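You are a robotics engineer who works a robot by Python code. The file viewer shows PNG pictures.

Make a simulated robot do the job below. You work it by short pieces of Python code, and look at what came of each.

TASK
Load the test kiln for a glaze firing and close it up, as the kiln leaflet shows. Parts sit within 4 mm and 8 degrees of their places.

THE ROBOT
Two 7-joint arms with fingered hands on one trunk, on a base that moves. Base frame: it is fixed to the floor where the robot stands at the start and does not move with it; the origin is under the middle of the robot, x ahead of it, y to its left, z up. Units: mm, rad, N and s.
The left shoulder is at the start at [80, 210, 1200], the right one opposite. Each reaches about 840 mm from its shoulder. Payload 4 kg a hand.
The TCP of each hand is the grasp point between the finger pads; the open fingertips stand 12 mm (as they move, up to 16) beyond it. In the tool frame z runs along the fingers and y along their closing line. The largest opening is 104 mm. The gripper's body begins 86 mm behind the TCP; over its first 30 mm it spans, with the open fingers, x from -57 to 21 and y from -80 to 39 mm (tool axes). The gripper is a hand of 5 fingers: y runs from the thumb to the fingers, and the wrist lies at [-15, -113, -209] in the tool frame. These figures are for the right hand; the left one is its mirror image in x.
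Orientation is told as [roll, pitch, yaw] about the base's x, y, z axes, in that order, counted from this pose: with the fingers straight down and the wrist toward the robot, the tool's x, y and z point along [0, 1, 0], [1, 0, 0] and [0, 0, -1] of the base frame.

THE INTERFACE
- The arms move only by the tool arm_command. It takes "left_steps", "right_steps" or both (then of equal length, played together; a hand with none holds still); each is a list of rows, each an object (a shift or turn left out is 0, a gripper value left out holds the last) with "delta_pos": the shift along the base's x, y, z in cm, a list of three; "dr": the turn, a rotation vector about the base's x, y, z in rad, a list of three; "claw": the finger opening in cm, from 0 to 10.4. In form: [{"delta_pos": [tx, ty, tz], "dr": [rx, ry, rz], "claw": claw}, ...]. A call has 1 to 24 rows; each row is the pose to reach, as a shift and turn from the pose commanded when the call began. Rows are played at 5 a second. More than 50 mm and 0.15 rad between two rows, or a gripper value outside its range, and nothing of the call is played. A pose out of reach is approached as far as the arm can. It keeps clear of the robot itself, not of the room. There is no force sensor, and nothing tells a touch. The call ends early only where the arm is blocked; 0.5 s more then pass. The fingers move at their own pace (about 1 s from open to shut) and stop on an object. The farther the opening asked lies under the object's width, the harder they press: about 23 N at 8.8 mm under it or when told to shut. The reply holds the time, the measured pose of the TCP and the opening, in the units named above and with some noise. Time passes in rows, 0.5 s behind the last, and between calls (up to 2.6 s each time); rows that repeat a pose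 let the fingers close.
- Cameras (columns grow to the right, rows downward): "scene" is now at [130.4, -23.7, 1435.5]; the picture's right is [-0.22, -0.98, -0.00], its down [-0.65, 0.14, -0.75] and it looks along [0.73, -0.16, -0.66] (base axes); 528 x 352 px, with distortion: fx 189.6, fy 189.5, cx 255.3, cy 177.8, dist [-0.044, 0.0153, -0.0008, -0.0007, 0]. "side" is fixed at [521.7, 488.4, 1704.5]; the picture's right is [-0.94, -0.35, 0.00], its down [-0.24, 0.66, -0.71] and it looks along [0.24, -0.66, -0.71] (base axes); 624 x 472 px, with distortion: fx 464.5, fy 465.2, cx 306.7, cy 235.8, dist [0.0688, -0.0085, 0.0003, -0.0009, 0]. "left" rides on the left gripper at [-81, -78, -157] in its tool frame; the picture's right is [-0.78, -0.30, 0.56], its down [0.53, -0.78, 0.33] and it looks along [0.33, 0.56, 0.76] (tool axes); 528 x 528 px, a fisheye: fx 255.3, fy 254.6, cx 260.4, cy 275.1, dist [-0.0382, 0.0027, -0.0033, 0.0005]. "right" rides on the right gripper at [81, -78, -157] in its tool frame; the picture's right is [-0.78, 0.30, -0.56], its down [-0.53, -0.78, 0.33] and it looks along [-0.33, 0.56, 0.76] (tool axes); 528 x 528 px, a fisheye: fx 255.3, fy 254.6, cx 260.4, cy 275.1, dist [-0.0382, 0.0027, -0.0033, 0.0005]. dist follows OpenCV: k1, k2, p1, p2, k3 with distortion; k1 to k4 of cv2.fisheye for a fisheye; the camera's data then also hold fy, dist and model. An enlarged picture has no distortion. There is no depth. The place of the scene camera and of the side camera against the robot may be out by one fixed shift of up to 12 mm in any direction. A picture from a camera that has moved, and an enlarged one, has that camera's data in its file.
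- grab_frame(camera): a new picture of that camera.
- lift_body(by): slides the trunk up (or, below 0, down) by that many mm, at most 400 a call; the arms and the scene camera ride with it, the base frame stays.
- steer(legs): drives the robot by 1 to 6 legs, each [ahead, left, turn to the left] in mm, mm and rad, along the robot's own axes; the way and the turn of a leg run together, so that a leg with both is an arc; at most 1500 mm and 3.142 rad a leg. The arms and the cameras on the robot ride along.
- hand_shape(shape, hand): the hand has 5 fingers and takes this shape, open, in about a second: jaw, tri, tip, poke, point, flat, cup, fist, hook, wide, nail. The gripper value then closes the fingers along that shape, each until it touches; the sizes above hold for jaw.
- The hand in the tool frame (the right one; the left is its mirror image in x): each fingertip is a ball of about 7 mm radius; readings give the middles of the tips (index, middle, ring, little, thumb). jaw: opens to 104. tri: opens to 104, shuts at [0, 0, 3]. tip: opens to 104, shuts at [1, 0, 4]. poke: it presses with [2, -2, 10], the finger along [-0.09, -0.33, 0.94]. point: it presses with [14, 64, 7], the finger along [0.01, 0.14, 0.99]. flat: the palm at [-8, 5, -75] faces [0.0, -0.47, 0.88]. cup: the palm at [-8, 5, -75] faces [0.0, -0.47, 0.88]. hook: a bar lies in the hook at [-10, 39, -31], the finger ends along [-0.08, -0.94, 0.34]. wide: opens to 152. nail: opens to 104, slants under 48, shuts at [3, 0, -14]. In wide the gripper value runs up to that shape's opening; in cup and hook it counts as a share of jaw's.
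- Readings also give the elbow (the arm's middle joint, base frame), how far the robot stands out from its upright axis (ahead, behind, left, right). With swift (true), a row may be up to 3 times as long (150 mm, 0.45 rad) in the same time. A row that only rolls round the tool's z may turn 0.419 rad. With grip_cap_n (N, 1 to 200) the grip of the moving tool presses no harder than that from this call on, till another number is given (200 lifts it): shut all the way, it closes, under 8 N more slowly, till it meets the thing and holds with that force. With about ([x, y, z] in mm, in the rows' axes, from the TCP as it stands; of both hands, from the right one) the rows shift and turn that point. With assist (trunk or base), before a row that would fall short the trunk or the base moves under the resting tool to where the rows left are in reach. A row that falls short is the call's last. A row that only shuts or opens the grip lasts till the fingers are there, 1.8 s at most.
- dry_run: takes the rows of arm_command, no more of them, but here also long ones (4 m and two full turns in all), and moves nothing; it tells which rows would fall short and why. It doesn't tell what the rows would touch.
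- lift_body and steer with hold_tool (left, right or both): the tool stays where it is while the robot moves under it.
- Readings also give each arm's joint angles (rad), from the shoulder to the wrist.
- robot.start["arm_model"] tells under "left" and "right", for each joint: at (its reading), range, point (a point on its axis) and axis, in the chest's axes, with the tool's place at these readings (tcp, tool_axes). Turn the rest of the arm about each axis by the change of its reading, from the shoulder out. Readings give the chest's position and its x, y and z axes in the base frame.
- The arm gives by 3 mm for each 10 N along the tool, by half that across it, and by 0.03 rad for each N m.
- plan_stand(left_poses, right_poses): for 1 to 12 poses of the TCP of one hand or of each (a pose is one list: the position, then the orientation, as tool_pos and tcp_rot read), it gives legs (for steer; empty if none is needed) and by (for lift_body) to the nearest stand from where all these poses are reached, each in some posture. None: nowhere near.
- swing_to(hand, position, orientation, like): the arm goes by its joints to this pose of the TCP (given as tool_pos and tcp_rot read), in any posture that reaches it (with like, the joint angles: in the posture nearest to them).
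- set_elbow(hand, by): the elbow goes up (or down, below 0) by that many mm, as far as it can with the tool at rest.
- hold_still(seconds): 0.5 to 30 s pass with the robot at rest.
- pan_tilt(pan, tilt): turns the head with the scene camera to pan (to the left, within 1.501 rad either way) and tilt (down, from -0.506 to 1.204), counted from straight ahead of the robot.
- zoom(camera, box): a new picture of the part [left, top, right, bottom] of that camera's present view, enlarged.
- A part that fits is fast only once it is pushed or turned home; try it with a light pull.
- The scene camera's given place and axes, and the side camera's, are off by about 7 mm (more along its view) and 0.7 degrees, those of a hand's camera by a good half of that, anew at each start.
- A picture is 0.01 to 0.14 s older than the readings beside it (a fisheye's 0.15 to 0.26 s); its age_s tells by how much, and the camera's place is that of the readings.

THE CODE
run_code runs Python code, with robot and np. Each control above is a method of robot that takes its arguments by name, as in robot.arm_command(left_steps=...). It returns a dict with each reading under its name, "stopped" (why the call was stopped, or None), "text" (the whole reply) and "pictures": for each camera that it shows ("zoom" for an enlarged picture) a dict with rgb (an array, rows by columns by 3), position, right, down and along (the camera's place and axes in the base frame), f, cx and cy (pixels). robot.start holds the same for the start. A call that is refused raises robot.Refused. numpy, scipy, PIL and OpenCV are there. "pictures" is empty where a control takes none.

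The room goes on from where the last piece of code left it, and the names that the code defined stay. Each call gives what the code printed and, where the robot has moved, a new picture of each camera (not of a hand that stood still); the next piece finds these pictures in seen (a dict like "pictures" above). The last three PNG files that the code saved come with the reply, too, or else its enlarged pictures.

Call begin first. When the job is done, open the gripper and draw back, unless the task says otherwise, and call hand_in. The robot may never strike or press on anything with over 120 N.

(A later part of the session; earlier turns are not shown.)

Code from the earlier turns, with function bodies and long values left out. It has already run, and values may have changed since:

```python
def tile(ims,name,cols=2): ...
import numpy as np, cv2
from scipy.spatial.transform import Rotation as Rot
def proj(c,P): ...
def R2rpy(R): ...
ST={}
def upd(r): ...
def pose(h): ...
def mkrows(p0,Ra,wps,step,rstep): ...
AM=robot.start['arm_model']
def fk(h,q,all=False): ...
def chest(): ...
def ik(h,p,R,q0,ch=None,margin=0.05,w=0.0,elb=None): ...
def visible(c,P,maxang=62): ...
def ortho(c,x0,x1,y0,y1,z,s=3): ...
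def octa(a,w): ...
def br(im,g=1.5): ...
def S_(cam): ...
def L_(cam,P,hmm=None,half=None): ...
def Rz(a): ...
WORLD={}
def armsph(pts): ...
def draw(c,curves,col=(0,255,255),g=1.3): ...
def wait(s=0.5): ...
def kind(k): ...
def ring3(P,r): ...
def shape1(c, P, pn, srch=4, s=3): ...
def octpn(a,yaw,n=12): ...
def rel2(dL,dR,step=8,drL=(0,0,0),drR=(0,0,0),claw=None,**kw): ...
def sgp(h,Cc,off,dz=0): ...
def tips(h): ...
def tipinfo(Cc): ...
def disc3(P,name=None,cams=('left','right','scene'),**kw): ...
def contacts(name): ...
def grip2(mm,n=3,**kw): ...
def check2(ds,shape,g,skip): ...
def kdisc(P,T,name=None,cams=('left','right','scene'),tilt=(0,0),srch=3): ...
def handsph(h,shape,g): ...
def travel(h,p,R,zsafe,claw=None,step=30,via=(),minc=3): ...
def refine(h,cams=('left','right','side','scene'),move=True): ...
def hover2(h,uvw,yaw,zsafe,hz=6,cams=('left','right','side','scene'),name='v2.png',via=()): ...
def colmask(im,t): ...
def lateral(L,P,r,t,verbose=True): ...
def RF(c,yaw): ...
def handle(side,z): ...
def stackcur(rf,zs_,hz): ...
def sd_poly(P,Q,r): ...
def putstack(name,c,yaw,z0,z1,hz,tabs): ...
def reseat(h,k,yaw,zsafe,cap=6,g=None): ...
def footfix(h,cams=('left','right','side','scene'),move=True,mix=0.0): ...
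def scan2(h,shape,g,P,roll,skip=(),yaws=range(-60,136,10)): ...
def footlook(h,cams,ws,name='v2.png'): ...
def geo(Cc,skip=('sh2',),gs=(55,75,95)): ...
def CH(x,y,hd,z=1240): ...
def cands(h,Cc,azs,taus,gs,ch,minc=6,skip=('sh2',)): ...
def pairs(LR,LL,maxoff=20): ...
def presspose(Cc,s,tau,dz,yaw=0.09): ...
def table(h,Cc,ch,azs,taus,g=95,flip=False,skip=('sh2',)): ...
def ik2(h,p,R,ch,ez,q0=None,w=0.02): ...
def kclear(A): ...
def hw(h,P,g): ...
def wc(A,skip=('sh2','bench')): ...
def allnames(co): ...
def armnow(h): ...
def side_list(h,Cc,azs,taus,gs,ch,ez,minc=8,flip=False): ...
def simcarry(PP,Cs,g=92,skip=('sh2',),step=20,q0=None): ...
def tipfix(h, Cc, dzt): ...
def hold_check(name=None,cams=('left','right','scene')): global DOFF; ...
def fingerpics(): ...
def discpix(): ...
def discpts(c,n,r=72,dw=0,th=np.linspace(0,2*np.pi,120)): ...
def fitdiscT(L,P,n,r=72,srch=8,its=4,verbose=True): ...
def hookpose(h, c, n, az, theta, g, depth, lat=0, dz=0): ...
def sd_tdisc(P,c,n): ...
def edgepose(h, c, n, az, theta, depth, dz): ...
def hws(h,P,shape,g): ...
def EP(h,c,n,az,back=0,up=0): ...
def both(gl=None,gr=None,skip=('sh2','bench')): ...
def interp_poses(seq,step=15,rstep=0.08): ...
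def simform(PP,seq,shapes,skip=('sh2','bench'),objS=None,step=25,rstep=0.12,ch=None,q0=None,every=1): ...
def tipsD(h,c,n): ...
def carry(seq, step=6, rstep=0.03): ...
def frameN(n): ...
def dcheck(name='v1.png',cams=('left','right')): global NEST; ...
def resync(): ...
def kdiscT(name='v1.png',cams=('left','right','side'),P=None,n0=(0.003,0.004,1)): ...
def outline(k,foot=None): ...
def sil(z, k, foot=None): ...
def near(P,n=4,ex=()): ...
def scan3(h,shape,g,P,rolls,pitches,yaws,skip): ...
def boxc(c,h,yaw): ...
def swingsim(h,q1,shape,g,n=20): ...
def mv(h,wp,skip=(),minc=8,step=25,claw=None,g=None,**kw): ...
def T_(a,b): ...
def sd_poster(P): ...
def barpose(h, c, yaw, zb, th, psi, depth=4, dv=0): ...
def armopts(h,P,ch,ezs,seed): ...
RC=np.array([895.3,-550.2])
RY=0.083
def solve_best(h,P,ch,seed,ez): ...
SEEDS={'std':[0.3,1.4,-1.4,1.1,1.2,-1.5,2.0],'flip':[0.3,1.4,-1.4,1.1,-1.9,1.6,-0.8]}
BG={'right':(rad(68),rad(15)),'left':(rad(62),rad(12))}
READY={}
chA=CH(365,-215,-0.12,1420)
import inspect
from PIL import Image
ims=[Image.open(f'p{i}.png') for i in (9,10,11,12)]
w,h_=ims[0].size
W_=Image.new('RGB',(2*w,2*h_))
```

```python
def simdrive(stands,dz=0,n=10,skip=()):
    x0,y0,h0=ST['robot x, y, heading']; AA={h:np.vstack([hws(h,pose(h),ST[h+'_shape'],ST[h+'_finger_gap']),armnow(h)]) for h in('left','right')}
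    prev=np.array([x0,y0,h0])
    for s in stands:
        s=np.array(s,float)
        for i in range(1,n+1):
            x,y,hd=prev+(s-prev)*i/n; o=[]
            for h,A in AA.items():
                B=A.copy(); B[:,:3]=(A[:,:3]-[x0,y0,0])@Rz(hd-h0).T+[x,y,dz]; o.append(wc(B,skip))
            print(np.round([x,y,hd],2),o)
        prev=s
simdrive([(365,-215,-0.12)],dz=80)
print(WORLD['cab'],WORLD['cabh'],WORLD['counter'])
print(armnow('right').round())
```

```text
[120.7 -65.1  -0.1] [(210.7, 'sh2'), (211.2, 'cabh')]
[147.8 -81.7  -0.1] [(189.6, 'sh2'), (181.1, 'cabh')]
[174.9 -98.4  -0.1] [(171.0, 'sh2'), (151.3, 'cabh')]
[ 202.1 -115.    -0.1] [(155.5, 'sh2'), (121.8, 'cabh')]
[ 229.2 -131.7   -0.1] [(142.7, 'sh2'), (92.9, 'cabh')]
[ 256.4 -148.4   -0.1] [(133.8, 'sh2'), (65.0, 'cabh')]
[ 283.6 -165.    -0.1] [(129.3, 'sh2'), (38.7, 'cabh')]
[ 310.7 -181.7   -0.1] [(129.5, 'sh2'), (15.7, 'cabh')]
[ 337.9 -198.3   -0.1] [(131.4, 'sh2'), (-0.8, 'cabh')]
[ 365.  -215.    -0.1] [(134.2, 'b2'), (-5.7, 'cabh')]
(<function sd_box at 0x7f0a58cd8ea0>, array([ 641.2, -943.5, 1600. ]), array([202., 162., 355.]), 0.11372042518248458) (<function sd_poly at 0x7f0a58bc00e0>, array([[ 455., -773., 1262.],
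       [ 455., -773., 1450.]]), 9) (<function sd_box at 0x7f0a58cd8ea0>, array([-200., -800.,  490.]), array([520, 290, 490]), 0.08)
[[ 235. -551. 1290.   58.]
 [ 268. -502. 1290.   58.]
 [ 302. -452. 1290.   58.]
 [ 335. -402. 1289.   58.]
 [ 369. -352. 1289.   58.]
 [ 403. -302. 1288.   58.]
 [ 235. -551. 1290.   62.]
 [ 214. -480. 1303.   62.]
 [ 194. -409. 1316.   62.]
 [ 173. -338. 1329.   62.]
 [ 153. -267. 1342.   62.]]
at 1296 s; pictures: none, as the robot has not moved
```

```python
SA=(365,-215,-0.12)
def armat(h,P,ch,q0,shape='tri',g=20):
    q,e,pts=ik(h,P[0],P[1],q0,ch,margin=0.0); A=np.vstack([hws(h,P,shape,g),armsph(pts)]); return q,e,pts,A
for cz in(1260,1300,1330,1370,1400):
  for zb in(1042,1100,1160):
    ch=CH(SA[0]+2,SA[1]-4,SA[2],cz); o=[]
    for h in('left','right'):
        P=barpose(h,RC,RY,zb,*BG[h]); q=np.array(ST[h+'_joint angles'])
        # walk there from the present relative pose
        x0,y0,h0=ST['robot x, y, heading']; p0,Ra=pose(h); M=Rz(SA[2]-h0); p0=M@(p0-[x0,y0,0])+[SA[0],SA[1],cz-ST['chest position'][2]]; Ra=M@Ra
        for p,R in mkrows(p0,Ra,[P],10,0.05): q,e,pts=ik(h,p,R,q,ch,margin=0.0)
        A=np.vstack([hws(h,P,'tri',20),armsph(pts)]); rg=np.array(AM[h]['range']); m=np.r_[q-rg[:,0],rg[:,1]-q]
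        o.append(f"{h[0]} e{e:.0f} q{q.round(2).tolist()} mg{m.min():.2f} elb{np.round(pts[3])} {wc(armsph(pts),())}")
    print(cz,zb,*o,sep='\n   ')
```

```text
1260
   1042
   l e0 q[-0.3, 1.55, -1.5, 0.83, -1.84, 1.74, -0.15] mg0.27 elb[ 751. -123. 1255.] (131.7, 'st_t11')
   r e0 q[0.97, 1.53, -1.5, 1.15, -1.9, 1.4, -1.45] mg0.61 elb[ 540. -710. 1249.] (19.7, 'cab')
1260
   1100
   l e0 q[-0.32, 1.66, -1.46, 0.8, -1.79, 1.83, -0.18] mg0.18 elb[ 748. -126. 1285.] (184.9, 'poster')
   r e0 q[0.96, 1.63, -1.43, 1.13, -1.84, 1.5, -1.48] mg0.50 elb[ 543. -708. 1276.] (20.9, 'cab')
1260
   1160
   l e0 q[-0.35, 1.77, -1.44, 0.71, -1.76, 1.92, -0.23] mg0.09 elb[ 740. -134. 1317.] (200.1, 'poster')
   r e0 q[0.93, 1.73, -1.36, 1.06, -1.79, 1.6, -1.53] mg0.40 elb[ 549. -702. 1305.] (26.2, 'cab')
1300
   1042
   l e0 q[-0.3, 1.48, -1.52, 0.82, -1.87, 1.67, -0.14] mg0.34 elb[ 749. -123. 1274.] (131.7, 'st_t11')
   r e0 q[0.97, 1.47, -1.56, 1.14, -1.94, 1.33, -1.43] mg0.68 elb[ 539. -709. 1271.] (21.0, 'cab')
1300
   1100
   l e0 q[-0.31, 1.59, -1.49, 0.82, -1.82, 1.77, -0.15] mg0.24 elb[ 750. -123. 1304.] (184.9, 'poster')
   r e0 q[0.97, 1.56, -1.48, 1.15, -1.88, 1.43, -1.46] mg0.57 elb[ 540. -710. 1297.] (19.7, 'cab')
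1300
   1160
   l e0 q[-0.33, 1.7, -1.45, 0.78, -1.78, 1.86, -0.19] mg0.15 elb[ 746. -128. 1336.] (200.1, 'poster')
   r e0 q[0.95, 1.66, -1.4, 1.11, -1.83, 1.54, -1.5] mg0.47 elb[ 544. -707. 1325.] (22.2, 'cab')
1330
   1042
   l e0 q[-0.31, 1.43, -1.54, 0.8, -1.89, 1.62, -0.13] mg0.39 elb[ 747. -124. 1289.] (131.7, 'st_t11')
   r e0 q[0.96, 1.42, -1.6, 1.13, -1.97, 1.27, -1.42] mg0.74 elb[ 540. -707. 1287.] (22.9, 'cab')
1330
   1100
   l e0 q[-0.3, 1.53, -1.51, 0.83, -1.84, 1.72, -0.14] mg0.29 elb[ 750. -123. 1318.] (184.9, 'poster')
   r e0 q[0.97, 1.51, -1.52, 1.15, -1.91, 1.38, -1.44] mg0.63 elb[ 539. -710. 1313.] (19.9, 'cab')
1330
   1160
   l e0 q[-0.31, 1.64, -1.47, 0.81, -1.8, 1.81, -0.17] mg0.19 elb[ 749. -125. 1350.] (200.1, 'poster')
   r e0 q[0.96, 1.61, -1.44, 1.14, -1.85, 1.49, -1.48] mg0.52 elb[ 542. -709. 1341.] (20.5, 'cab')
1370
   1042
   l e0 q[-0.33, 1.36, -1.57, 0.76, -1.92, 1.55, -0.14] mg0.46 elb[ 742. -127. 1309.] (131.7, 'st_t11')
   r e0 q[0.95, 1.36, -1.64, 1.09, -2.01, 1.19, -1.41] mg0.81 elb[ 542. -702. 1309.] (27.1, 'cab')
1370
   1100
   l e0 q[-0.31, 1.46, -1.53, 0.82, -1.88, 1.65, -0.13] mg0.36 elb[ 749. -123. 1338.] (184.9, 'poster')
   r e0 q[0.97, 1.45, -1.57, 1.14, -1.95, 1.31, -1.43] mg0.70 elb[ 539. -708. 1335.] (21.6, 'cab')
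1370
   1160
   l e0 q[-0.3, 1.57, -1.49, 0.83, -1.83, 1.75, -0.15] mg0.26 elb[ 751. -123. 1369.] (200.1, 'poster')
   r e0 q[0.97, 1.55, -1.49, 1.15, -1.89, 1.42, -1.45] mg0.59 elb[ 540. -710. 1363.] (19.7, 'cab')
1400
   1042
   l e0 q[-0.35, 1.31, -1.58, 0.71, -1.94, 1.49, -0.15] mg0.52 elb[ 737. -132. 1325.] (131.7, 'st_t11')
   r e0 q[0.94, 1.31, -1.68, 1.04, -2.03, 1.13, -1.41] mg0.83 elb[ 544. -698. 1326.] (28.7, 'cab')
1400
   1100
   l e0 q[-0.32, 1.41, -1.55, 0.79, -1.9, 1.6, -0.13] mg0.41 elb[ 746. -125. 1353.] (184.9, 'poster')
   r e0 q[0.96, 1.4, -1.61, 1.12, -1.98, 1.25, -1.42] mg0.76 elb[ 540. -705. 1352.] (24.0, 'cab')
1400
   1160
   l e0 q[-0.3, 1.52, -1.51, 0.83, -1.85, 1.7, -0.14] mg0.31 elb[ 750. -123. 1383.] (200.1, 'poster')
   r e0 q[0.97, 1.5, -1.53, 1.15, -1.92, 1.36, -1.44] mg0.65 elb[ 539. -709. 1379.] (20.2, 'cab')
at 1296 s; pictures: none, as the robot has not moved
```

```python
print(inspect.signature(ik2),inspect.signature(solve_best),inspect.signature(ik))
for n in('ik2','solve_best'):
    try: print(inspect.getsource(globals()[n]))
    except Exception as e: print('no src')
print(AM['right']['range'])
def selfmotion(h,P,ch,q,n=8,sg=1,stepq=0.08):
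    # walk along the arm's self motion
    out=[]; q=np.array(q)
    for i in range(n):
        J=np.zeros((6,7)); p0,R_=fk(h,q)[:2]
        for j in range(7):
            d=np.zeros(7); d[j]=1e-4; p1,R1_=fk(h,q+d)[:2]; J[:3,j]=(p1-p0)/1e-4/300; J[3:,j]=Rot.from_matrix(R1_@R_.T).as_rotvec()/1e-4
        v=np.linalg.svd(J)[2][-1]; v=v*np.sign(v[2])*sg
        q,e,pts=ik(h,P[0],P[1],q+stepq*v/abs(v[2]),ch,margin=0.0); out.append((q.copy(),e,pts))
    return out
ch=CH(SA[0]+2,SA[1]-4,SA[2],1330); P=barpose('right',RC,RY,1042,*BG['right'])
rg=np.array(AM['right']['range'])
for q,e,pts in selfmotion('right',P,ch,[0.96,1.42,-1.6,1.13,-1.97,1.27,-1.42],8,1):
    m=np.r_[q-rg[:,0],rg[:,1]-q]; print(q.round(2),round(e,1),np.round(pts[3]),wc(armsph(pts),()),m.min().round(2))
print(wc(hws('right',P,'tri',20),[k for k in WORLD if k.startswith('st_')]))
```

```text
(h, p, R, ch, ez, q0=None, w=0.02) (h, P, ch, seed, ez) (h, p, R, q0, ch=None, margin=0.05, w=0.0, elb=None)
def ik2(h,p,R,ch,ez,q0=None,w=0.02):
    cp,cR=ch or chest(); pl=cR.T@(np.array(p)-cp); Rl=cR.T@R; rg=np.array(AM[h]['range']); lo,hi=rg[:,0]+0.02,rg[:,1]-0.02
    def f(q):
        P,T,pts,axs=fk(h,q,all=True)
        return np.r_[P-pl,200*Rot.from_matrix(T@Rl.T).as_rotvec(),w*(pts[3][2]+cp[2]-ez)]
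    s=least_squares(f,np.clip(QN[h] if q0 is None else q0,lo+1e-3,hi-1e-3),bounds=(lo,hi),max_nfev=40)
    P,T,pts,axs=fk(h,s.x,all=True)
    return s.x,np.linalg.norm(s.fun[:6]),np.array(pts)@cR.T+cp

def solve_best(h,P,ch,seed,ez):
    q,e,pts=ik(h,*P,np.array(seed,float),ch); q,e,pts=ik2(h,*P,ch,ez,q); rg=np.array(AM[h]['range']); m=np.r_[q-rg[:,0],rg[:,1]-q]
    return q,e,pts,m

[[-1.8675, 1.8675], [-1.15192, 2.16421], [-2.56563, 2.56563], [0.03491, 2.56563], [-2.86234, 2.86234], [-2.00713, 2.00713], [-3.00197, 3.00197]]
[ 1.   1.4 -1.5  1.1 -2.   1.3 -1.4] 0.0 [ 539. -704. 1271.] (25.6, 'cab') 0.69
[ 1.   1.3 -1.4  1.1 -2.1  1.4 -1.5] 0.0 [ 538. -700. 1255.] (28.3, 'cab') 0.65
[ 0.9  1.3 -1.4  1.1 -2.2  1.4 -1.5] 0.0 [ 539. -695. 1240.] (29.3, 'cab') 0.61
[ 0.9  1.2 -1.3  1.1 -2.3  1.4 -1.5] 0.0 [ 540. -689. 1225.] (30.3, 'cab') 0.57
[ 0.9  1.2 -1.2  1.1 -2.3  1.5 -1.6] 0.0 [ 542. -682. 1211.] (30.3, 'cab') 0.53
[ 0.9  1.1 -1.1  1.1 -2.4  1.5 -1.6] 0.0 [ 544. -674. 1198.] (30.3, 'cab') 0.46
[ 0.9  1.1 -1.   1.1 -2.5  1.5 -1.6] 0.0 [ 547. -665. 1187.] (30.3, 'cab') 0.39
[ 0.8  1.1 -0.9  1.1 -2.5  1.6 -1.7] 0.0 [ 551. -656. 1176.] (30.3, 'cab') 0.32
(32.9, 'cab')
at 1296 s; pictures: none, as the robot has not moved
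```

```python
SA=(365,-208,-0.12)
r=upd(robot.lift_body(by=60)); print(ST['chest position'],r.get('stopped'))
x0,y0,h0=ST['robot x, y, heading']; M=Rz(h0-SA[2])
for h in('right','left'):
    P=barpose(h,RC,RY,1150,*BG[h]); Pn=(M@(P[0]-[SA[0],SA[1],0])+[x0,y0,0],M@P[1]); print(h,Pn[0])
    mv(h,[Pn],minc=25,step=25)
    print(ST[h+'_joint angles'],ST[h+'_elbow'])
both(skip=())
simdrive([SA])
```

```text
[95.9, -53.1, 1401.1] None
right [ 648.2 -525.4 1146.2]
clearance (125.1, 'st_body', [648.0, -525.0, 1146.0]) joint margin 0.43 q [0.97, 1.49, -1.55, 1.13, -1.93, 1.33, -1.45] elbow [ 278. -539. 1376.]
[0.979, 1.501, -1.559, 1.155, -1.915, 1.339, -1.431] [279.6, -541.9, 1376.9]
left [ 616.7 -231.4 1146.3]
clearance (217.3, 'sh2', [544.0, -62.0, 1130.0]) joint margin 0.25 q [-0.33, 1.5, -1.52, 0.8, -1.86, 1.68, -0.14] elbow [ 475.   45. 1378.]
[-0.307, 1.532, -1.574, 0.831, -1.799, 1.658, -0.12] [475.4, 51.4, 1388.1]
pair 142 L (267.3, 'sh2') (279.0, 'l2') R (124.9, 'st_body') elbows [475.4, 51.4, 1388.1] [274.0, -540.8, 1377.9] chest 1399.4
[120.7 -64.4  -0.1] [(247.8, 'st_t11'), (104.5, 'st_body')]
[147.8 -80.3  -0.1] [(218.8, 'st_t11'), (86.2, 'st_body')]
[174.9 -96.3  -0.1] [(190.8, 'st_t11'), (71.2, 'st_body')]
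[ 202.1 -112.2   -0.1] [(164.0, 'st_t11'), (61.9, 'st_body')]
[ 229.2 -128.2   -0.1] [(139.3, 'st_t11'), (49.0, 'st_t12')]
[ 256.4 -144.2   -0.1] [(117.7, 'st_t11'), (41.2, 'st_t12')]
[ 283.6 -160.1   -0.1] [(97.4, 'st_body'), (41.1, 'st_t12')]
[ 310.7 -176.1   -0.1] [(86.4, 'st_body'), (33.3, 'cabh')]
[ 337.9 -192.    -0.1] [(77.9, 'st_body'), (29.2, 'cab')]
[ 365.  -208.    -0.1] [(66.0, 'st_body'), (23.6, 'cab')]
at 1305 s; pictures: scene, right, left, side
```

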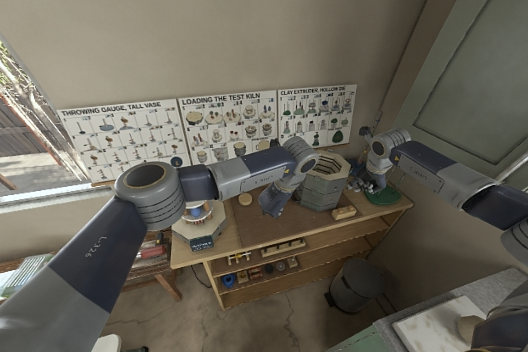

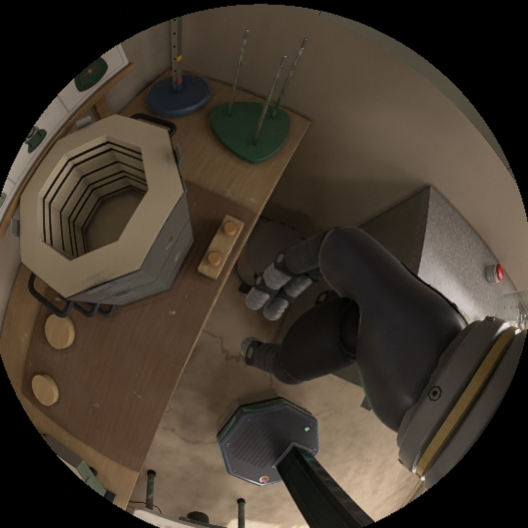

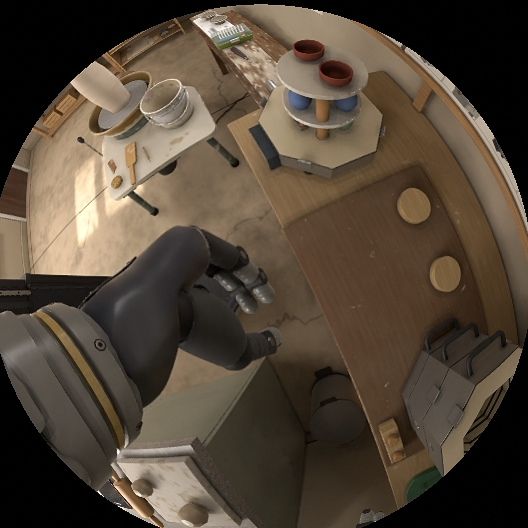

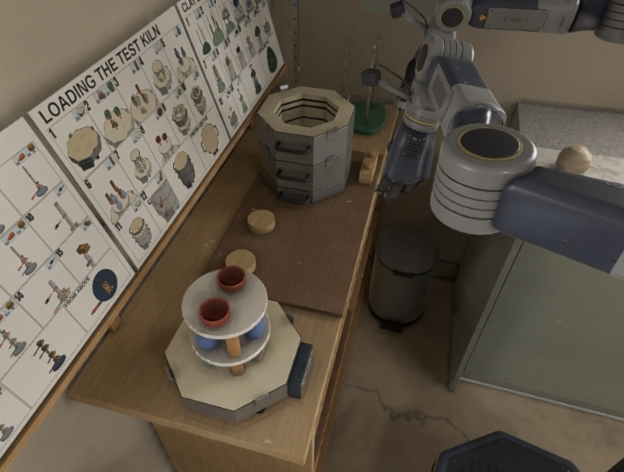

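```python
r=upd(robot.set_elbow(hand='right',by=-60)); print(ST['right_elbow'],ST['right_joint angles'],r.get('stopped'))
def goto(x,y,hd,**kw):
    x0,y0,h0=ST['robot x, y, heading']; dh=hd-h0; d=Rz(-(h0+dh/2))@[x-x0,y-y0,0]
    r=upd(robot.steer(legs=[[float(d[0]),float(d[1]),float(dh)]],**kw)); print('base',ST['robot x, y, heading'],r.get('stopped')); return r
simdrive([(280,-150,-0.12),SA],n=5)
goto(280,-150,-0.12)
both(skip=())
upd(robot.pan_tilt(pan=-0.75,tilt=0.55))
```

```text
[278.1, -528.1, 1320.9] [0.955, 1.321, -1.288, 1.159, -2.176, 1.489, -1.51] None
[130.8 -68.7  -0.1] [(237.5, 'st_t11'), (97.7, 'st_body')]
[168.1 -89.   -0.1] [(199.2, 'st_t11'), (75.1, 'st_body')]
[ 205.4 -109.4   -0.1] [(163.1, 'st_t11'), (61.6, 'st_body')]
[ 242.7 -129.7   -0.1] [(130.9, 'st_t11'), (46.0, 'st_t12')]
[ 280.  -150.    -0.1] [(101.3, 'st_body'), (41.0, 'st_t12')]
[ 297.  -161.6   -0.1] [(93.2, 'st_body'), (42.8, 'st_t12')]
[ 314.  -173.2   -0.1] [(86.0, 'st_body'), (39.7, 'cab')]
[ 331.  -184.8   -0.1] [(80.3, 'st_body'), (34.4, 'cab')]
[ 348.  -196.4   -0.1] [(73.2, 'st_body'), (25.8, 'cab')]
[ 365.  -208.    -0.1] [(65.5, 'st_body'), (24.4, 'cab')]
base [280.8, -153.6, -0.122] None
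pair 141 L (99.0, 'st_body') (303.0, 'l2') R (38.2, 'st_t12') elbows [666.7, -63.0, 1385.3] [457.9, -637.3, 1322.4] chest 1403.2
at 1310 s; pictures: scene, right, left, side
```

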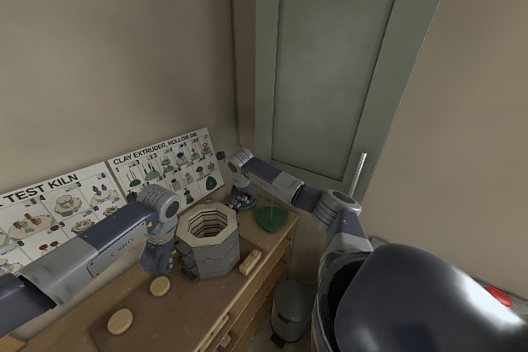

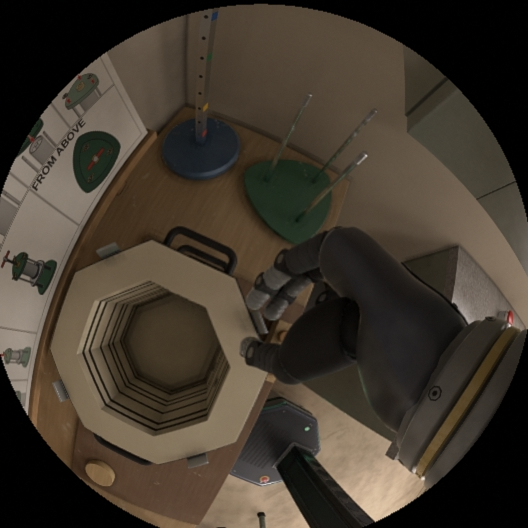

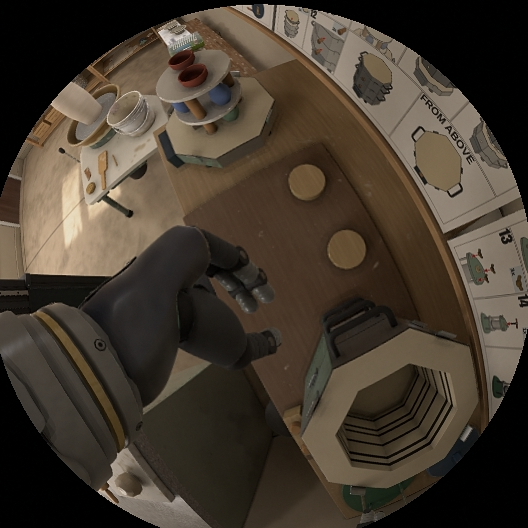

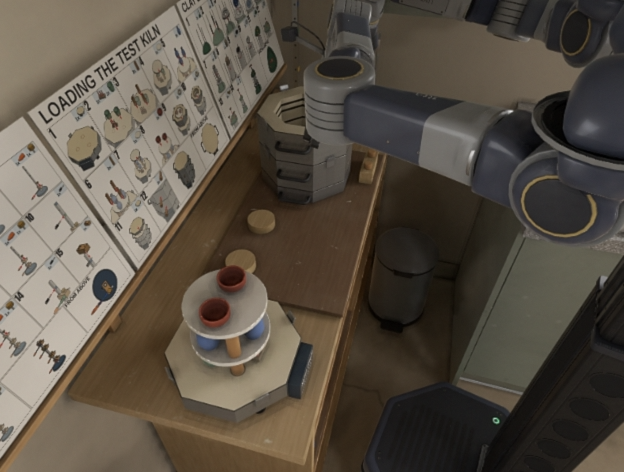

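```python
c=S_('scene'); z=L_('scene',[RC[0]-60,RC[1],980],190)
rf=RF(RC,RY)
cur=stackcur(rf,[860.5,900.7,986,1071.2],[881,957,1042])
def boxedges(b):
    _,c_,hs,a=b; E_=[]
    for ax in range(3):
        for s1 in(-1,1):
            for s2 in(-1,1):
                p=np.zeros((12,3)); o=[i for i in range(3) if i!=ax]; p[:,o[0]]=s1*hs[o[0]]; p[:,o[1]]=s2*hs[o[1]]; p[:,ax]=np.linspace(-hs[ax],hs[ax],12); E_.append(p@Rz(a).T+c_)
    return E_
ed=[e for e in boxedges(WORLD['cab']) if all(visible(c,p,0) for p in e[:6])]
im=draw(c,[e[:6] if e[-1,2]>e[0,2]+1 else e for e in ed]+[WORLD['cabh'][1]])
zr=L_('right',[RC[0],RC[1],1071],190); zl=L_('left',[RC[0],RC[1],1071],190)
tile([br(z,1.6),cv2.resize(im,None,fx=1.6,fy=1.6),draw(zr,cur),draw(zl,cur)],'a.png')
```

```text
at 1310 s; pictures: a.png
```

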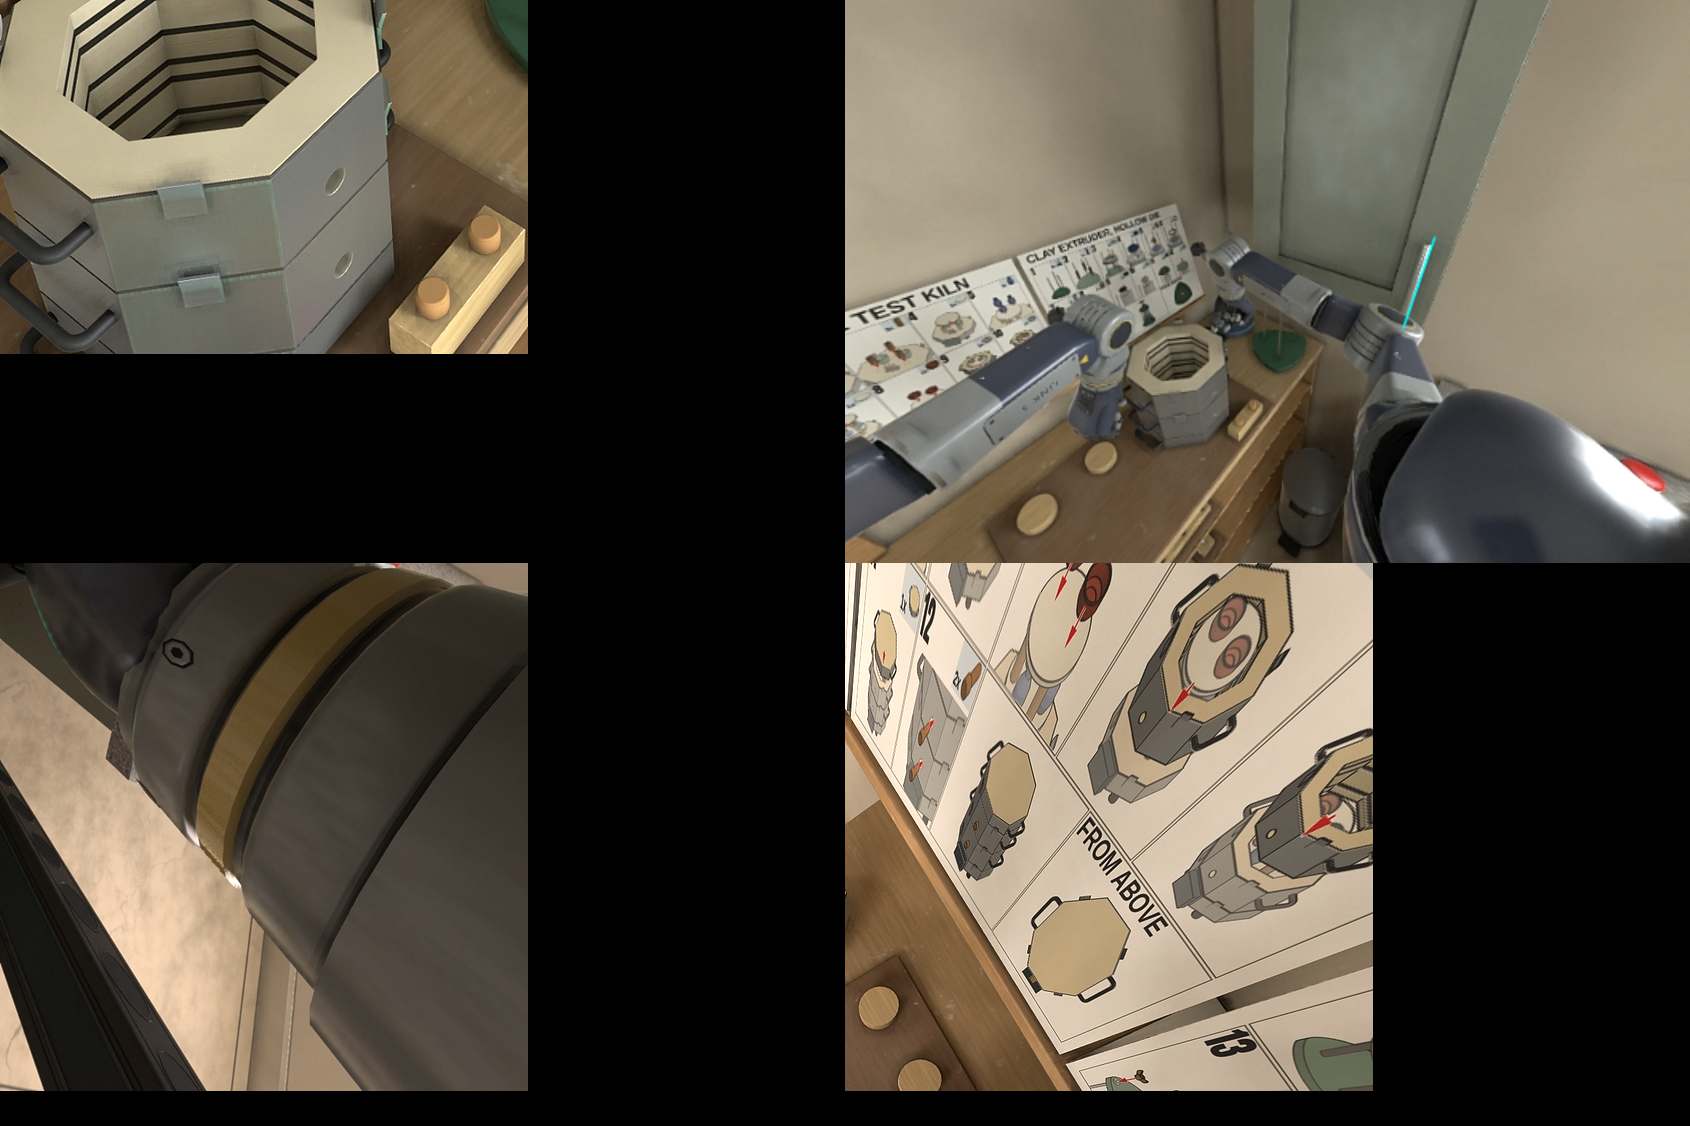

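```python
goto(363,-206,-0.12)
both(skip=())
print(pose('left')[0],pose('right')[0],[barpose(h,RC,RY,1150,*BG[h])[0] for h in('left','right')])
def look2(P,hmm,cams=('left','right')):
    out={}
    for cam in cams:
        S_(cam); out[cam]=L_(cam,P,hmm)
    return out
Z=look2([RC[0],RC[1],1071],190)
for cam,z in Z.items():
    print(cam,shape1(z,np.array([RC[0],RC[1],1071.2]),np.vstack([octpn(120,RY),octpn(79.5,RY)]),srch=6))
tile([draw(Z['right'],cur),draw(Z['left'],cur)],'a.png')
```

```text
base [363.6, -209.3, -0.117] None
pair 142 L (67.0, 'st_body') (300.0, 'l2') R (28.5, 'cab') elbows [749.6, -111.3, 1386.4] [538.2, -689.0, 1322.6] chest 1402.2
[ 885.  -400.1 1144.9] [ 910.7 -692.5 1144.5] [array([ 883.9, -403. , 1146.3]), array([ 908.6, -697.6, 1146.2])]
left (array([ 891.6, -546.9, 1071.2]), 1.9133312663120552, 1643.4714686139891)
right (array([ 894.1, -550.5, 1071.2]), 1.6883091048321204, 1302.7329495421147)
at 1312 s; pictures: scene, right, left, side, a.png
```

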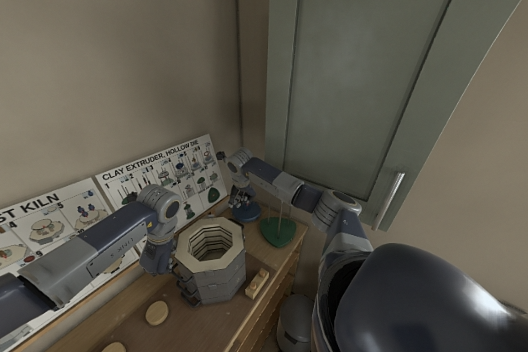

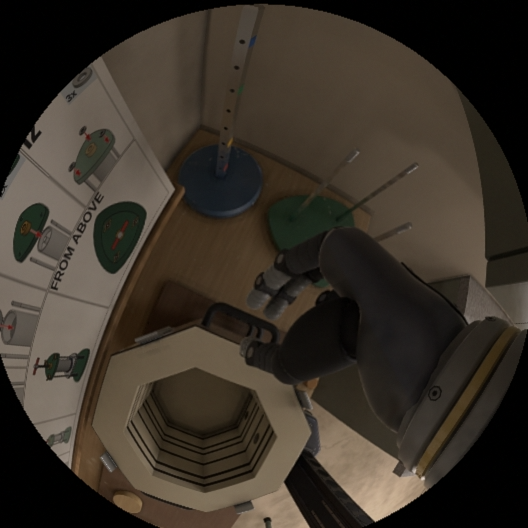

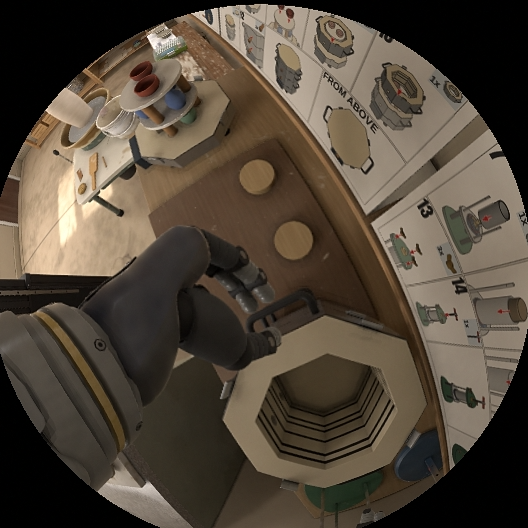

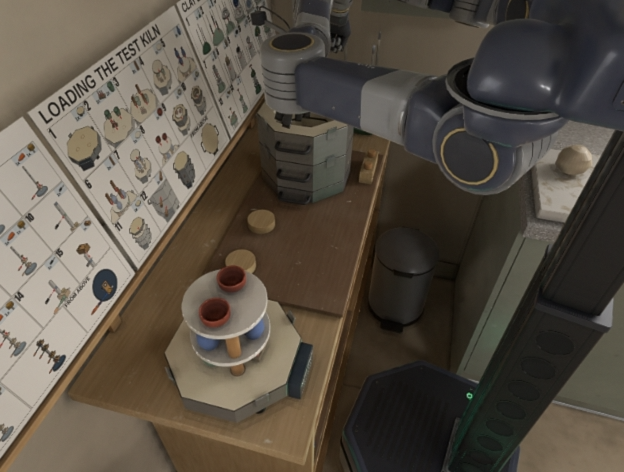

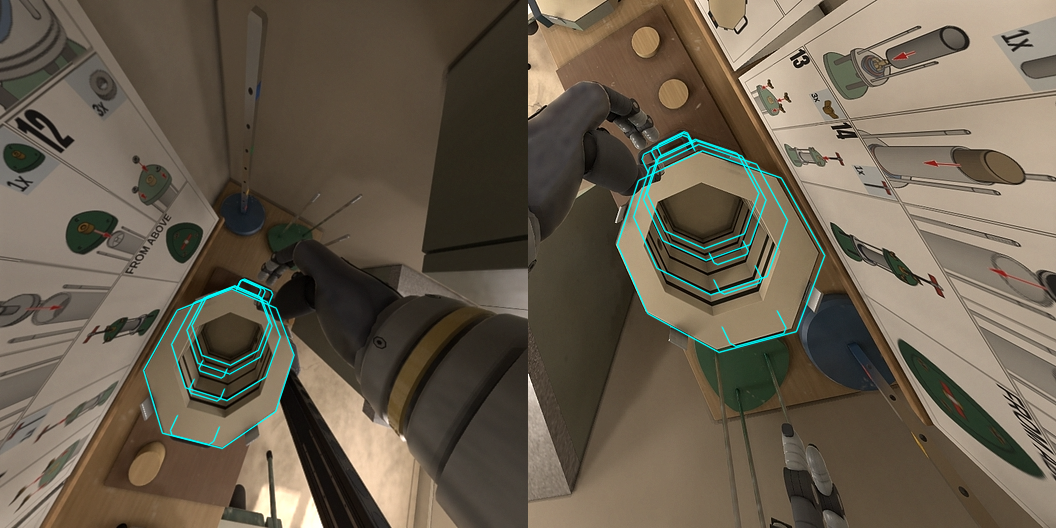

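```python
def move2(PP,step=8,claw=None,rstep=0.05,**kw):
    # both hands in a straight line to their poses, dry-run first
    P0={h:pose(h) for h in PP}; dv={h:PP[h][0]-P0[h][0] for h in PP}; rv={h:Rot.from_matrix(PP[h][1]@P0[h][1].T).as_rotvec() for h in PP}
    n=int(max(1,max(np.ceil(np.linalg.norm(dv[h])/step) for h in PP),max(np.ceil(np.linalg.norm(rv[h])/rstep) for h in PP))); assert n<=24,n
    rows={h+'_steps':[dict(delta_pos=list(map(float,dv[h]*i/n/10)),dr=list(map(float,rv[h]*i/n)),**({} if claw is None else {'claw':claw/10})) for i in range(1,n+1)] for h in PP}
    t=robot.dry_run(**rows)['text']; assert 'every row' in t,t
    r=upd(robot.arm_command(**rows,**kw)); 
    if r.get('stopped'): print('STOPPED',r['stopped'])
    wait(); print('errors',{h:(pose(h)[0]-PP[h][0]).round(1).tolist() for h in PP})
move2({h:barpose(h,RC,RY,1090,*BG[h]) for h in('left','right')})
both(skip=())
def handleviews(c,yaw,zb,hmm=65,name='a.png',extra=[]):
    rf=RF(np.array(c),yaw); ims=[]; Z={}
    for h,s in(('left',-1),('right',1)):
        B=rf([(s*149,0,zb)])[0]; S_(h); z=L_(h,B,hmm); Z[h]=z
        ims+= [br(z,2.2),draw(z,[rf(handle(s,zb))]+[ring3(t,7) for t in ST[h+'_fingertips']][:0]+extra,g=2.2)]
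    tile(ims,name); return Z
Z=handleviews(RC,RY,1042,extra=[rf(octa(120,1071.2))])
print(ST['left_fingertips'],ST['right_fingertips'])
```

```text
errors {'left': [-1.1, 2.5, 1.6], 'right': [-0.7, 1.5, 1.3]}
pair 144 L (18.3, 'st_body') (279.0, 'l2') R (14.4, 'st_body') elbows [744.5, -116.6, 1357.8] [532.3, -686.2, 1296.7] chest 1403.0
[[-8.6, 17.6, 3.5], [8.1, 17.8, 2.5], [25.0, -7.3, -55.4], [37.0, -7.5, -61.1], [-0.3, -17.0, 2.7]] [[8.1, 16.8, 4.0], [-8.4, 16.9, 4.1], [-25.1, -6.7, -55.4], [-35.9, -8.4, -61.9], [0.6, -17.9, 2.8]]
at 1315 s; pictures: scene, right, left, side, a.png
```

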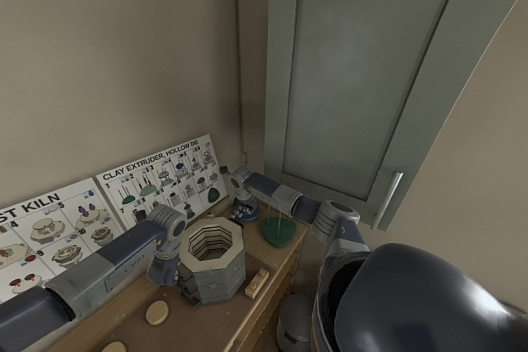

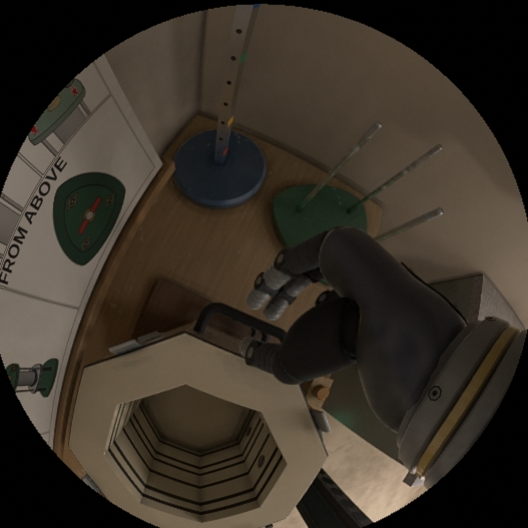

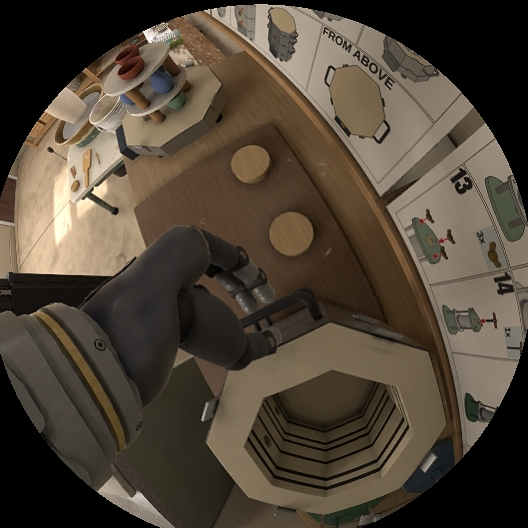

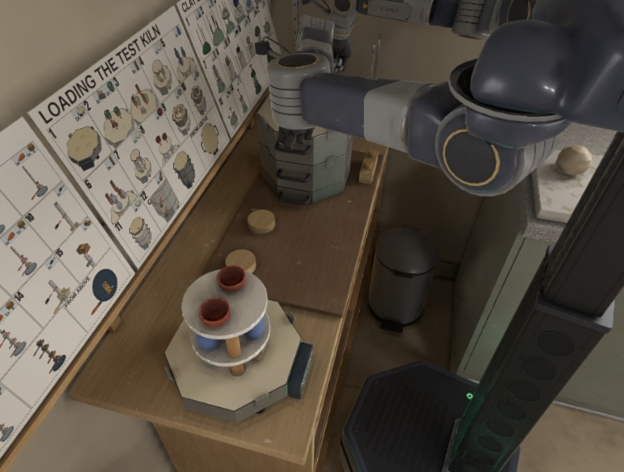

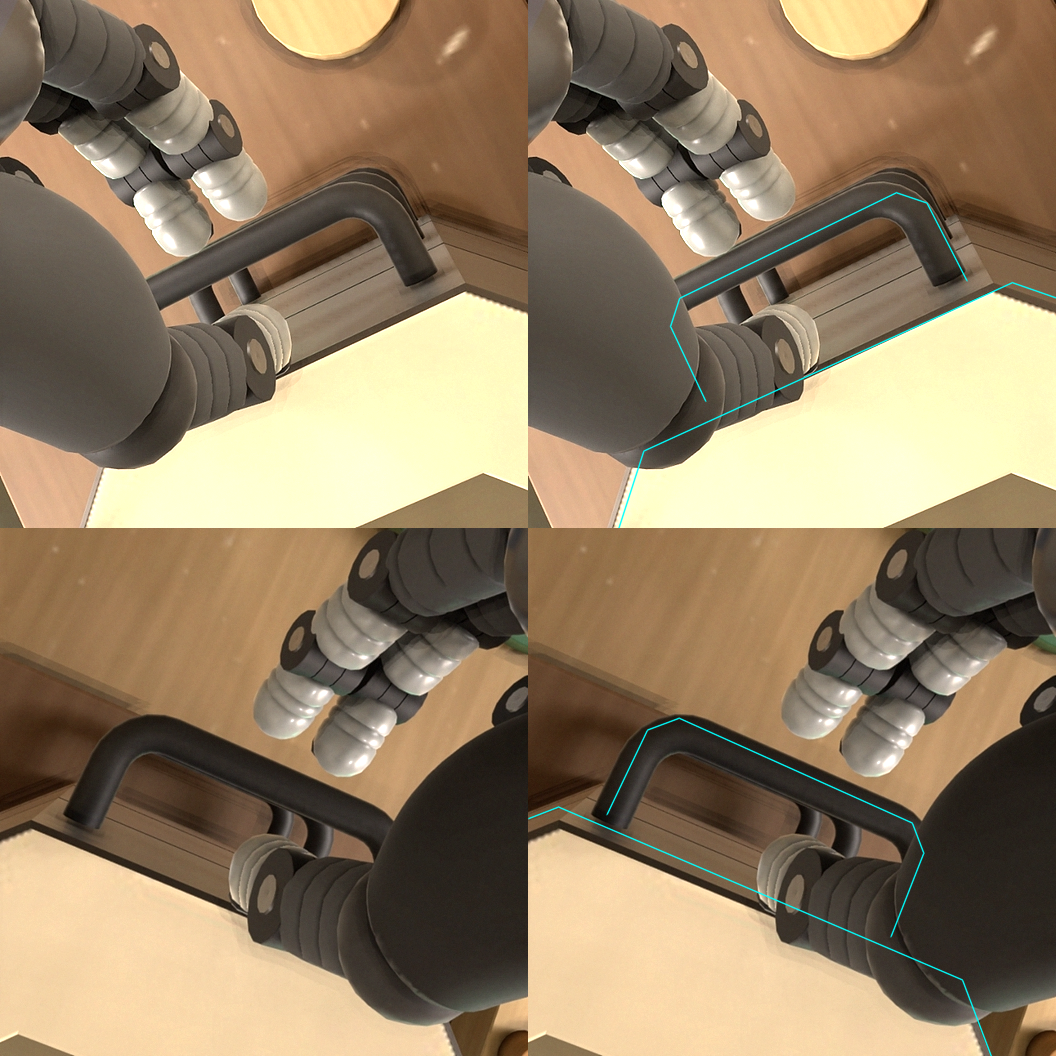

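```python
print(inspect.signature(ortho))
def orthoK(z,c,yaw,u0,u1,v0,v1,w,s=6):
    # rectified picture in a ring's own frame: columns u, rows -v
    uu,vv=np.meshgrid(np.arange(u0,u1,1/s),np.arange(v1,v0,-1/s)); P=np.c_[vv.ravel(),-uu.ravel(),np.full(uu.size,w)]@Rz(yaw).T+[c[0],c[1],0]
    uv=proj(z,P).astype(np.float32); return cv2.remap(z['rgb'],uv[:,0].reshape(uu.shape),uv[:,1].reshape(uu.shape),cv2.INTER_CUBIC)
def gridK(im,u0,u1,v0,v1,s=6,d=10):
    im=im.copy()
    for u in range(int(np.ceil(u0/d)*d),int(u1),d):
        x=int((u-u0)*s); cv2.line(im,(x,0),(x,im.shape[0]),(0,255,255),1); cv2.putText(im,str(u),(x+2,12),0,0.4,(255,255,0))
    for v in range(int(np.ceil(v0/d)*d),int(v1),d):
        y=int((v1-v)*s); cv2.line(im,(0,y),(8,y),(0,255,255),1); cv2.putText(im,str(v),(10,y+4),0,0.4,(255,255,0))
    return im
ims=[]
for h,(u0,u1) in(('left',(-170,-100)),('right',(100,170))):
    for w in(1042,1071.2):
        ims.append(gridK(br(orthoK(Z[h],RC,RY,u0,u1,-60,60,w),2.2 if w<1050 else 1.3),u0,u1,-60,60))
    print(h,(Z[h]['position']-np.r_[RC[:2],0])@Rz(RY))
tile(ims,'a.png',4)
```

```text
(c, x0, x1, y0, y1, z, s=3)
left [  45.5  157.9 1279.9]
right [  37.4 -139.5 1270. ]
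at 1315 s; pictures: a.png
```

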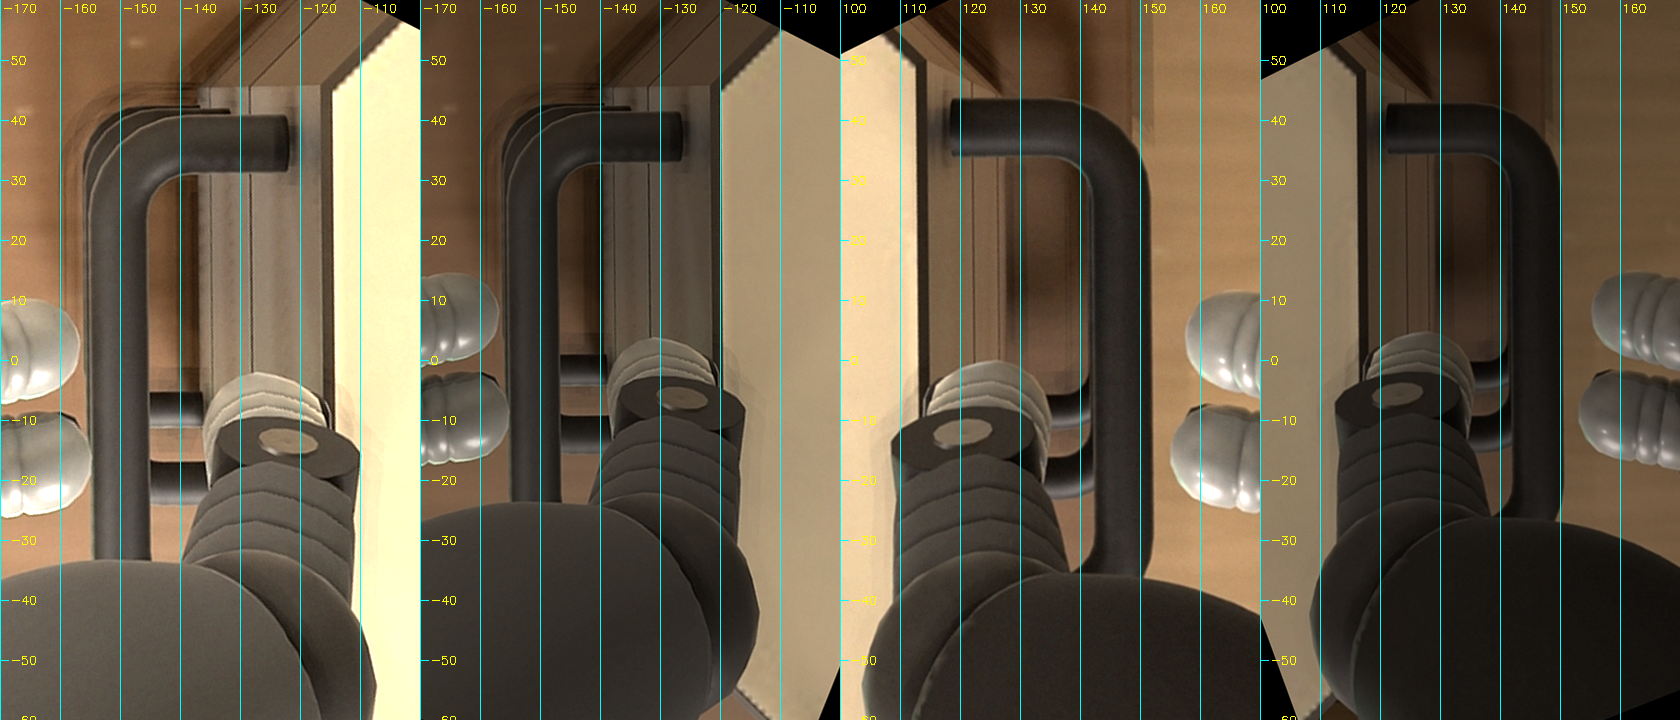

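```python
RC_old=np.array(RC).copy()
RC=np.array(RC,float); RC[:2]=RC[:2]+(Rz(RY)@[-2.4,1.8,0])[:2]; print(RC)
putstack('st',RC,RY,860.5,1071.2,[881,957,1042],[986,1071.2])
for g in(20,17,15):
  for dep in(4,2,6):
    o=[]
    for h in('left','right'):
        res=[]
        for dz in(30,20,10,0):
            P=barpose(h,RC,RY,1042+dz,*BG[h],depth=dep); A=hws(h,P,'tri',g)
            res.append((wc(A,[k for k in WORLD if k!='st_body'])[0],wc(A,['st_body'])[0]))
        o.append(res)
    print(g,dep,o)
print(handsph('right','tri',18).round())
```

```text
[ 892.8 -548.6]
20 4 [[(2.6, 4.6), (2.1, -1.1), (2.0, 0.3), (1.9, 5.1)], [(2.0, 6.3), (0.9, 0.6), (-0.3, 1.3), (-0.5, 5.1)]]
20 2 [[(4.1, 6.6), (3.0, 0.3), (2.9, 0.4), (2.8, 4.5)], [(3.2, 8.2), (2.0, 1.9), (0.9, 1.3), (0.2, 4.5)]]
20 6 [[(1.3, 2.7), (1.1, -2.4), (1.0, 0.3), (0.9, 5.9)], [(1.2, 4.5), (-0.0, -0.5), (-1.3, 1.4), (-1.3, 5.8)]]
17 4 [[(3.7, 4.4), (3.4, -2.2), (3.2, -1.2), (3.0, 3.7)], [(3.4, 5.9), (2.1, -0.5), (0.8, -0.2), (0.7, 3.7)]]
17 2 [[(5.1, 6.3), (4.3, -0.6), (4.1, -1.1), (3.9, 3.1)], [(4.3, 7.8), (3.1, 1.0), (1.9, -0.2), (1.4, 3.1)]]
17 6 [[(2.5, 2.5), (2.4, -3.6), (2.2, -1.2), (2.1, 4.5)], [(2.6, 4.0), (1.3, -1.8), (-0.1, -0.1), (-0.1, 4.5)]]
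15 4 [[(4.5, 4.3), (4.3, -2.8), (4.0, -2.2), (3.8, 2.8)], [(4.3, 5.7), (2.9, -1.2), (1.5, -1.2), (1.5, 2.8)]]
15 2 [[(5.8, 6.3), (5.2, -1.1), (4.9, -2.1), (4.7, 2.1)], [(5.2, 7.5), (3.9, 0.3), (2.6, -1.2), (2.2, 2.1)]]
15 6 [[(3.4, 2.4), (3.1, -4.3), (2.9, -2.2), (2.8, 3.7)], [(3.5, 3.8), (2.1, -2.5), (0.7, -1.1), (0.7, 3.6)]]
[[   9.   16.    4.    7.]
 [   9.   20.   -2.    8.]
 [  10.   24.   -9.    8.]
 [  10.   24.   -9.    8.]
 [  10.   26.  -18.    8.]
 [  11.   29.  -26.    8.]
 [  11.   31.  -35.    8.]
 [  11.   31.  -35.    8.]
 [  12.   31.  -46.    9.]
 [  12.   31.  -58.    9.]
 [  12.   30.  -69.   10.]
 [  13.   30.  -80.   10.]
 [  -9.   16.    4.    7.]
 [  -9.   23.   -2.    8.]
 [  -9.   30.   -9.    8.]
 [  -9.   30.   -9.    8.]
 [  -9.   34.  -18.    8.]
 [  -9.   38.  -26.    8.]
 [  -9.   42.  -35.    8.]
 [  -9.   42.  -35.    8.]
 [  -9.   39.  -46.    9.]
 [  -9.   36.  -58.    9.]
 [  -9.   33.  -69.   10.]
 [  -9.   30.  -80.   10.]
 [ -28.   27.  -38.    8.]
 [ -28.   19.  -39.    8.]
 [ -28.   10.  -40.    8.]
 [ -28.    2.  -41.    8.]
 [ -28.   27.  -38.    8.]
 [ -28.   27.  -53.    9.]
 [ -28.   28.  -67.   10.]
 [ -28.   28.  -82.   10.]
 [ -28.    2.  -41.    8.]
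 [ -28.   -2.  -50.    8.]
 [ -28.   -5.  -60.    7.]
 [ -45.   27.  -48.    8.]
 [ -45.   19.  -49.    8.]
 [ -45.   10.  -50.    8.]
 [ -45.    2.  -51.    8.]
 [ -45.   27.  -48.    8.]
 [ -45.   27.  -59.    9.]
 [ -45.   28.  -71.   10.]
 [ -45.   28.  -82.   10.]
 [ -45.    2.  -51.    8.]
 [ -45.   -2.  -60.    8.]
 [ -45.   -5.  -70.    7.]
 [   0.  -17.    2.    8.]
 [   0.  -21.   -7.    9.]
 [   0.  -25.  -17.   10.]
 [   0.  -25.  -17.   10.]
 [   0.  -28.  -29.   11.]
 [   0.  -30.  -40.   11.]
 [   0.  -33.  -52.   12.]
 [   0.  -33.  -52.   13.]
 [   1.  -31.  -65.   14.]
 [   2.  -30.  -77.   16.]
 [   3.  -28.  -90.   17.]
 [   8.   22.  -88.   15.]
 [   6.    3.  -97.   17.]
 [   4.  -16. -106.   20.]
 [   2.  -36. -116.   22.]
 [  -0.  -55. -125.   24.]
 [ -15.   22.  -88.   15.]
 [ -15.    3.  -97.   17.]
 [ -14.  -16. -106.   20.]
 [ -14.  -36. -116.   22.]
 [ -14.  -55. -125.   24.]
 [ -42.   22.  -88.   15.]
 [ -39.    3.  -97.   17.]
 [ -36.  -16. -106.   20.]
 [ -33.  -36. -116.   22.]
 [ -30.  -55. -125.   24.]
 [ -15.  -72. -143.   40.]
 [ -15.  -92. -176.   42.]
 [ -15. -113. -209.   55.]
 [  88.  -88. -172.   34.]
 [  88.  -95. -175.   15.]
 [  62.  -93. -172.   15.]
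 [  36.  -92. -168.   15.]
 [  10.  -90. -165.   15.]]
at 1315 s; pictures: none, as the robot has not moved
```

```python
def bp(h,c,yaw,zb,out=0,depth=5,bg=None,dv=0):
    p,R=barpose(h,c,yaw,zb,*(bg or BG)[h],depth=depth,dv=dv); return p+Rz(yaw)@[0,(1 if h=='left' else -1)*(out-0.5),0],R
HH=('left','right')
move2({h:bp(h,RC,RY,1042+35,out=3) for h in HH},claw=18,step=5,grip_cap_n=200)
move2({h:bp(h,RC,RY,1042+14,out=3) for h in HH},step=4)
print(ST['left_finger_gap'],ST['right_finger_gap'])
Z=handleviews(RC,RY,1042,hmm=50)
ims=[]
for h,(u0,u1) in(('left',(-180,-110)),('right',(110,180))):
    ims.append(gridK(br(orthoK(Z[h],RC,RY,u0,u1,-45,45,1042),2.2),u0,u1,-45,45))
S_('side'); zs=L_('side',RF(RC,RY)([(-149,0,1042)])[0],80)
tile(ims+[br(zs,1.8)],'b.png',3)
```

```text
errors {'left': [0.8, 0.6, 0.2], 'right': [-1.2, 0.4, -1.0]}
errors {'left': [-1.4, -0.9, -0.5], 'right': [1.1, -1.2, 1.1]}
16.5 17.7
at 1319 s; pictures: scene, right, left, side, a.png, b.png
```

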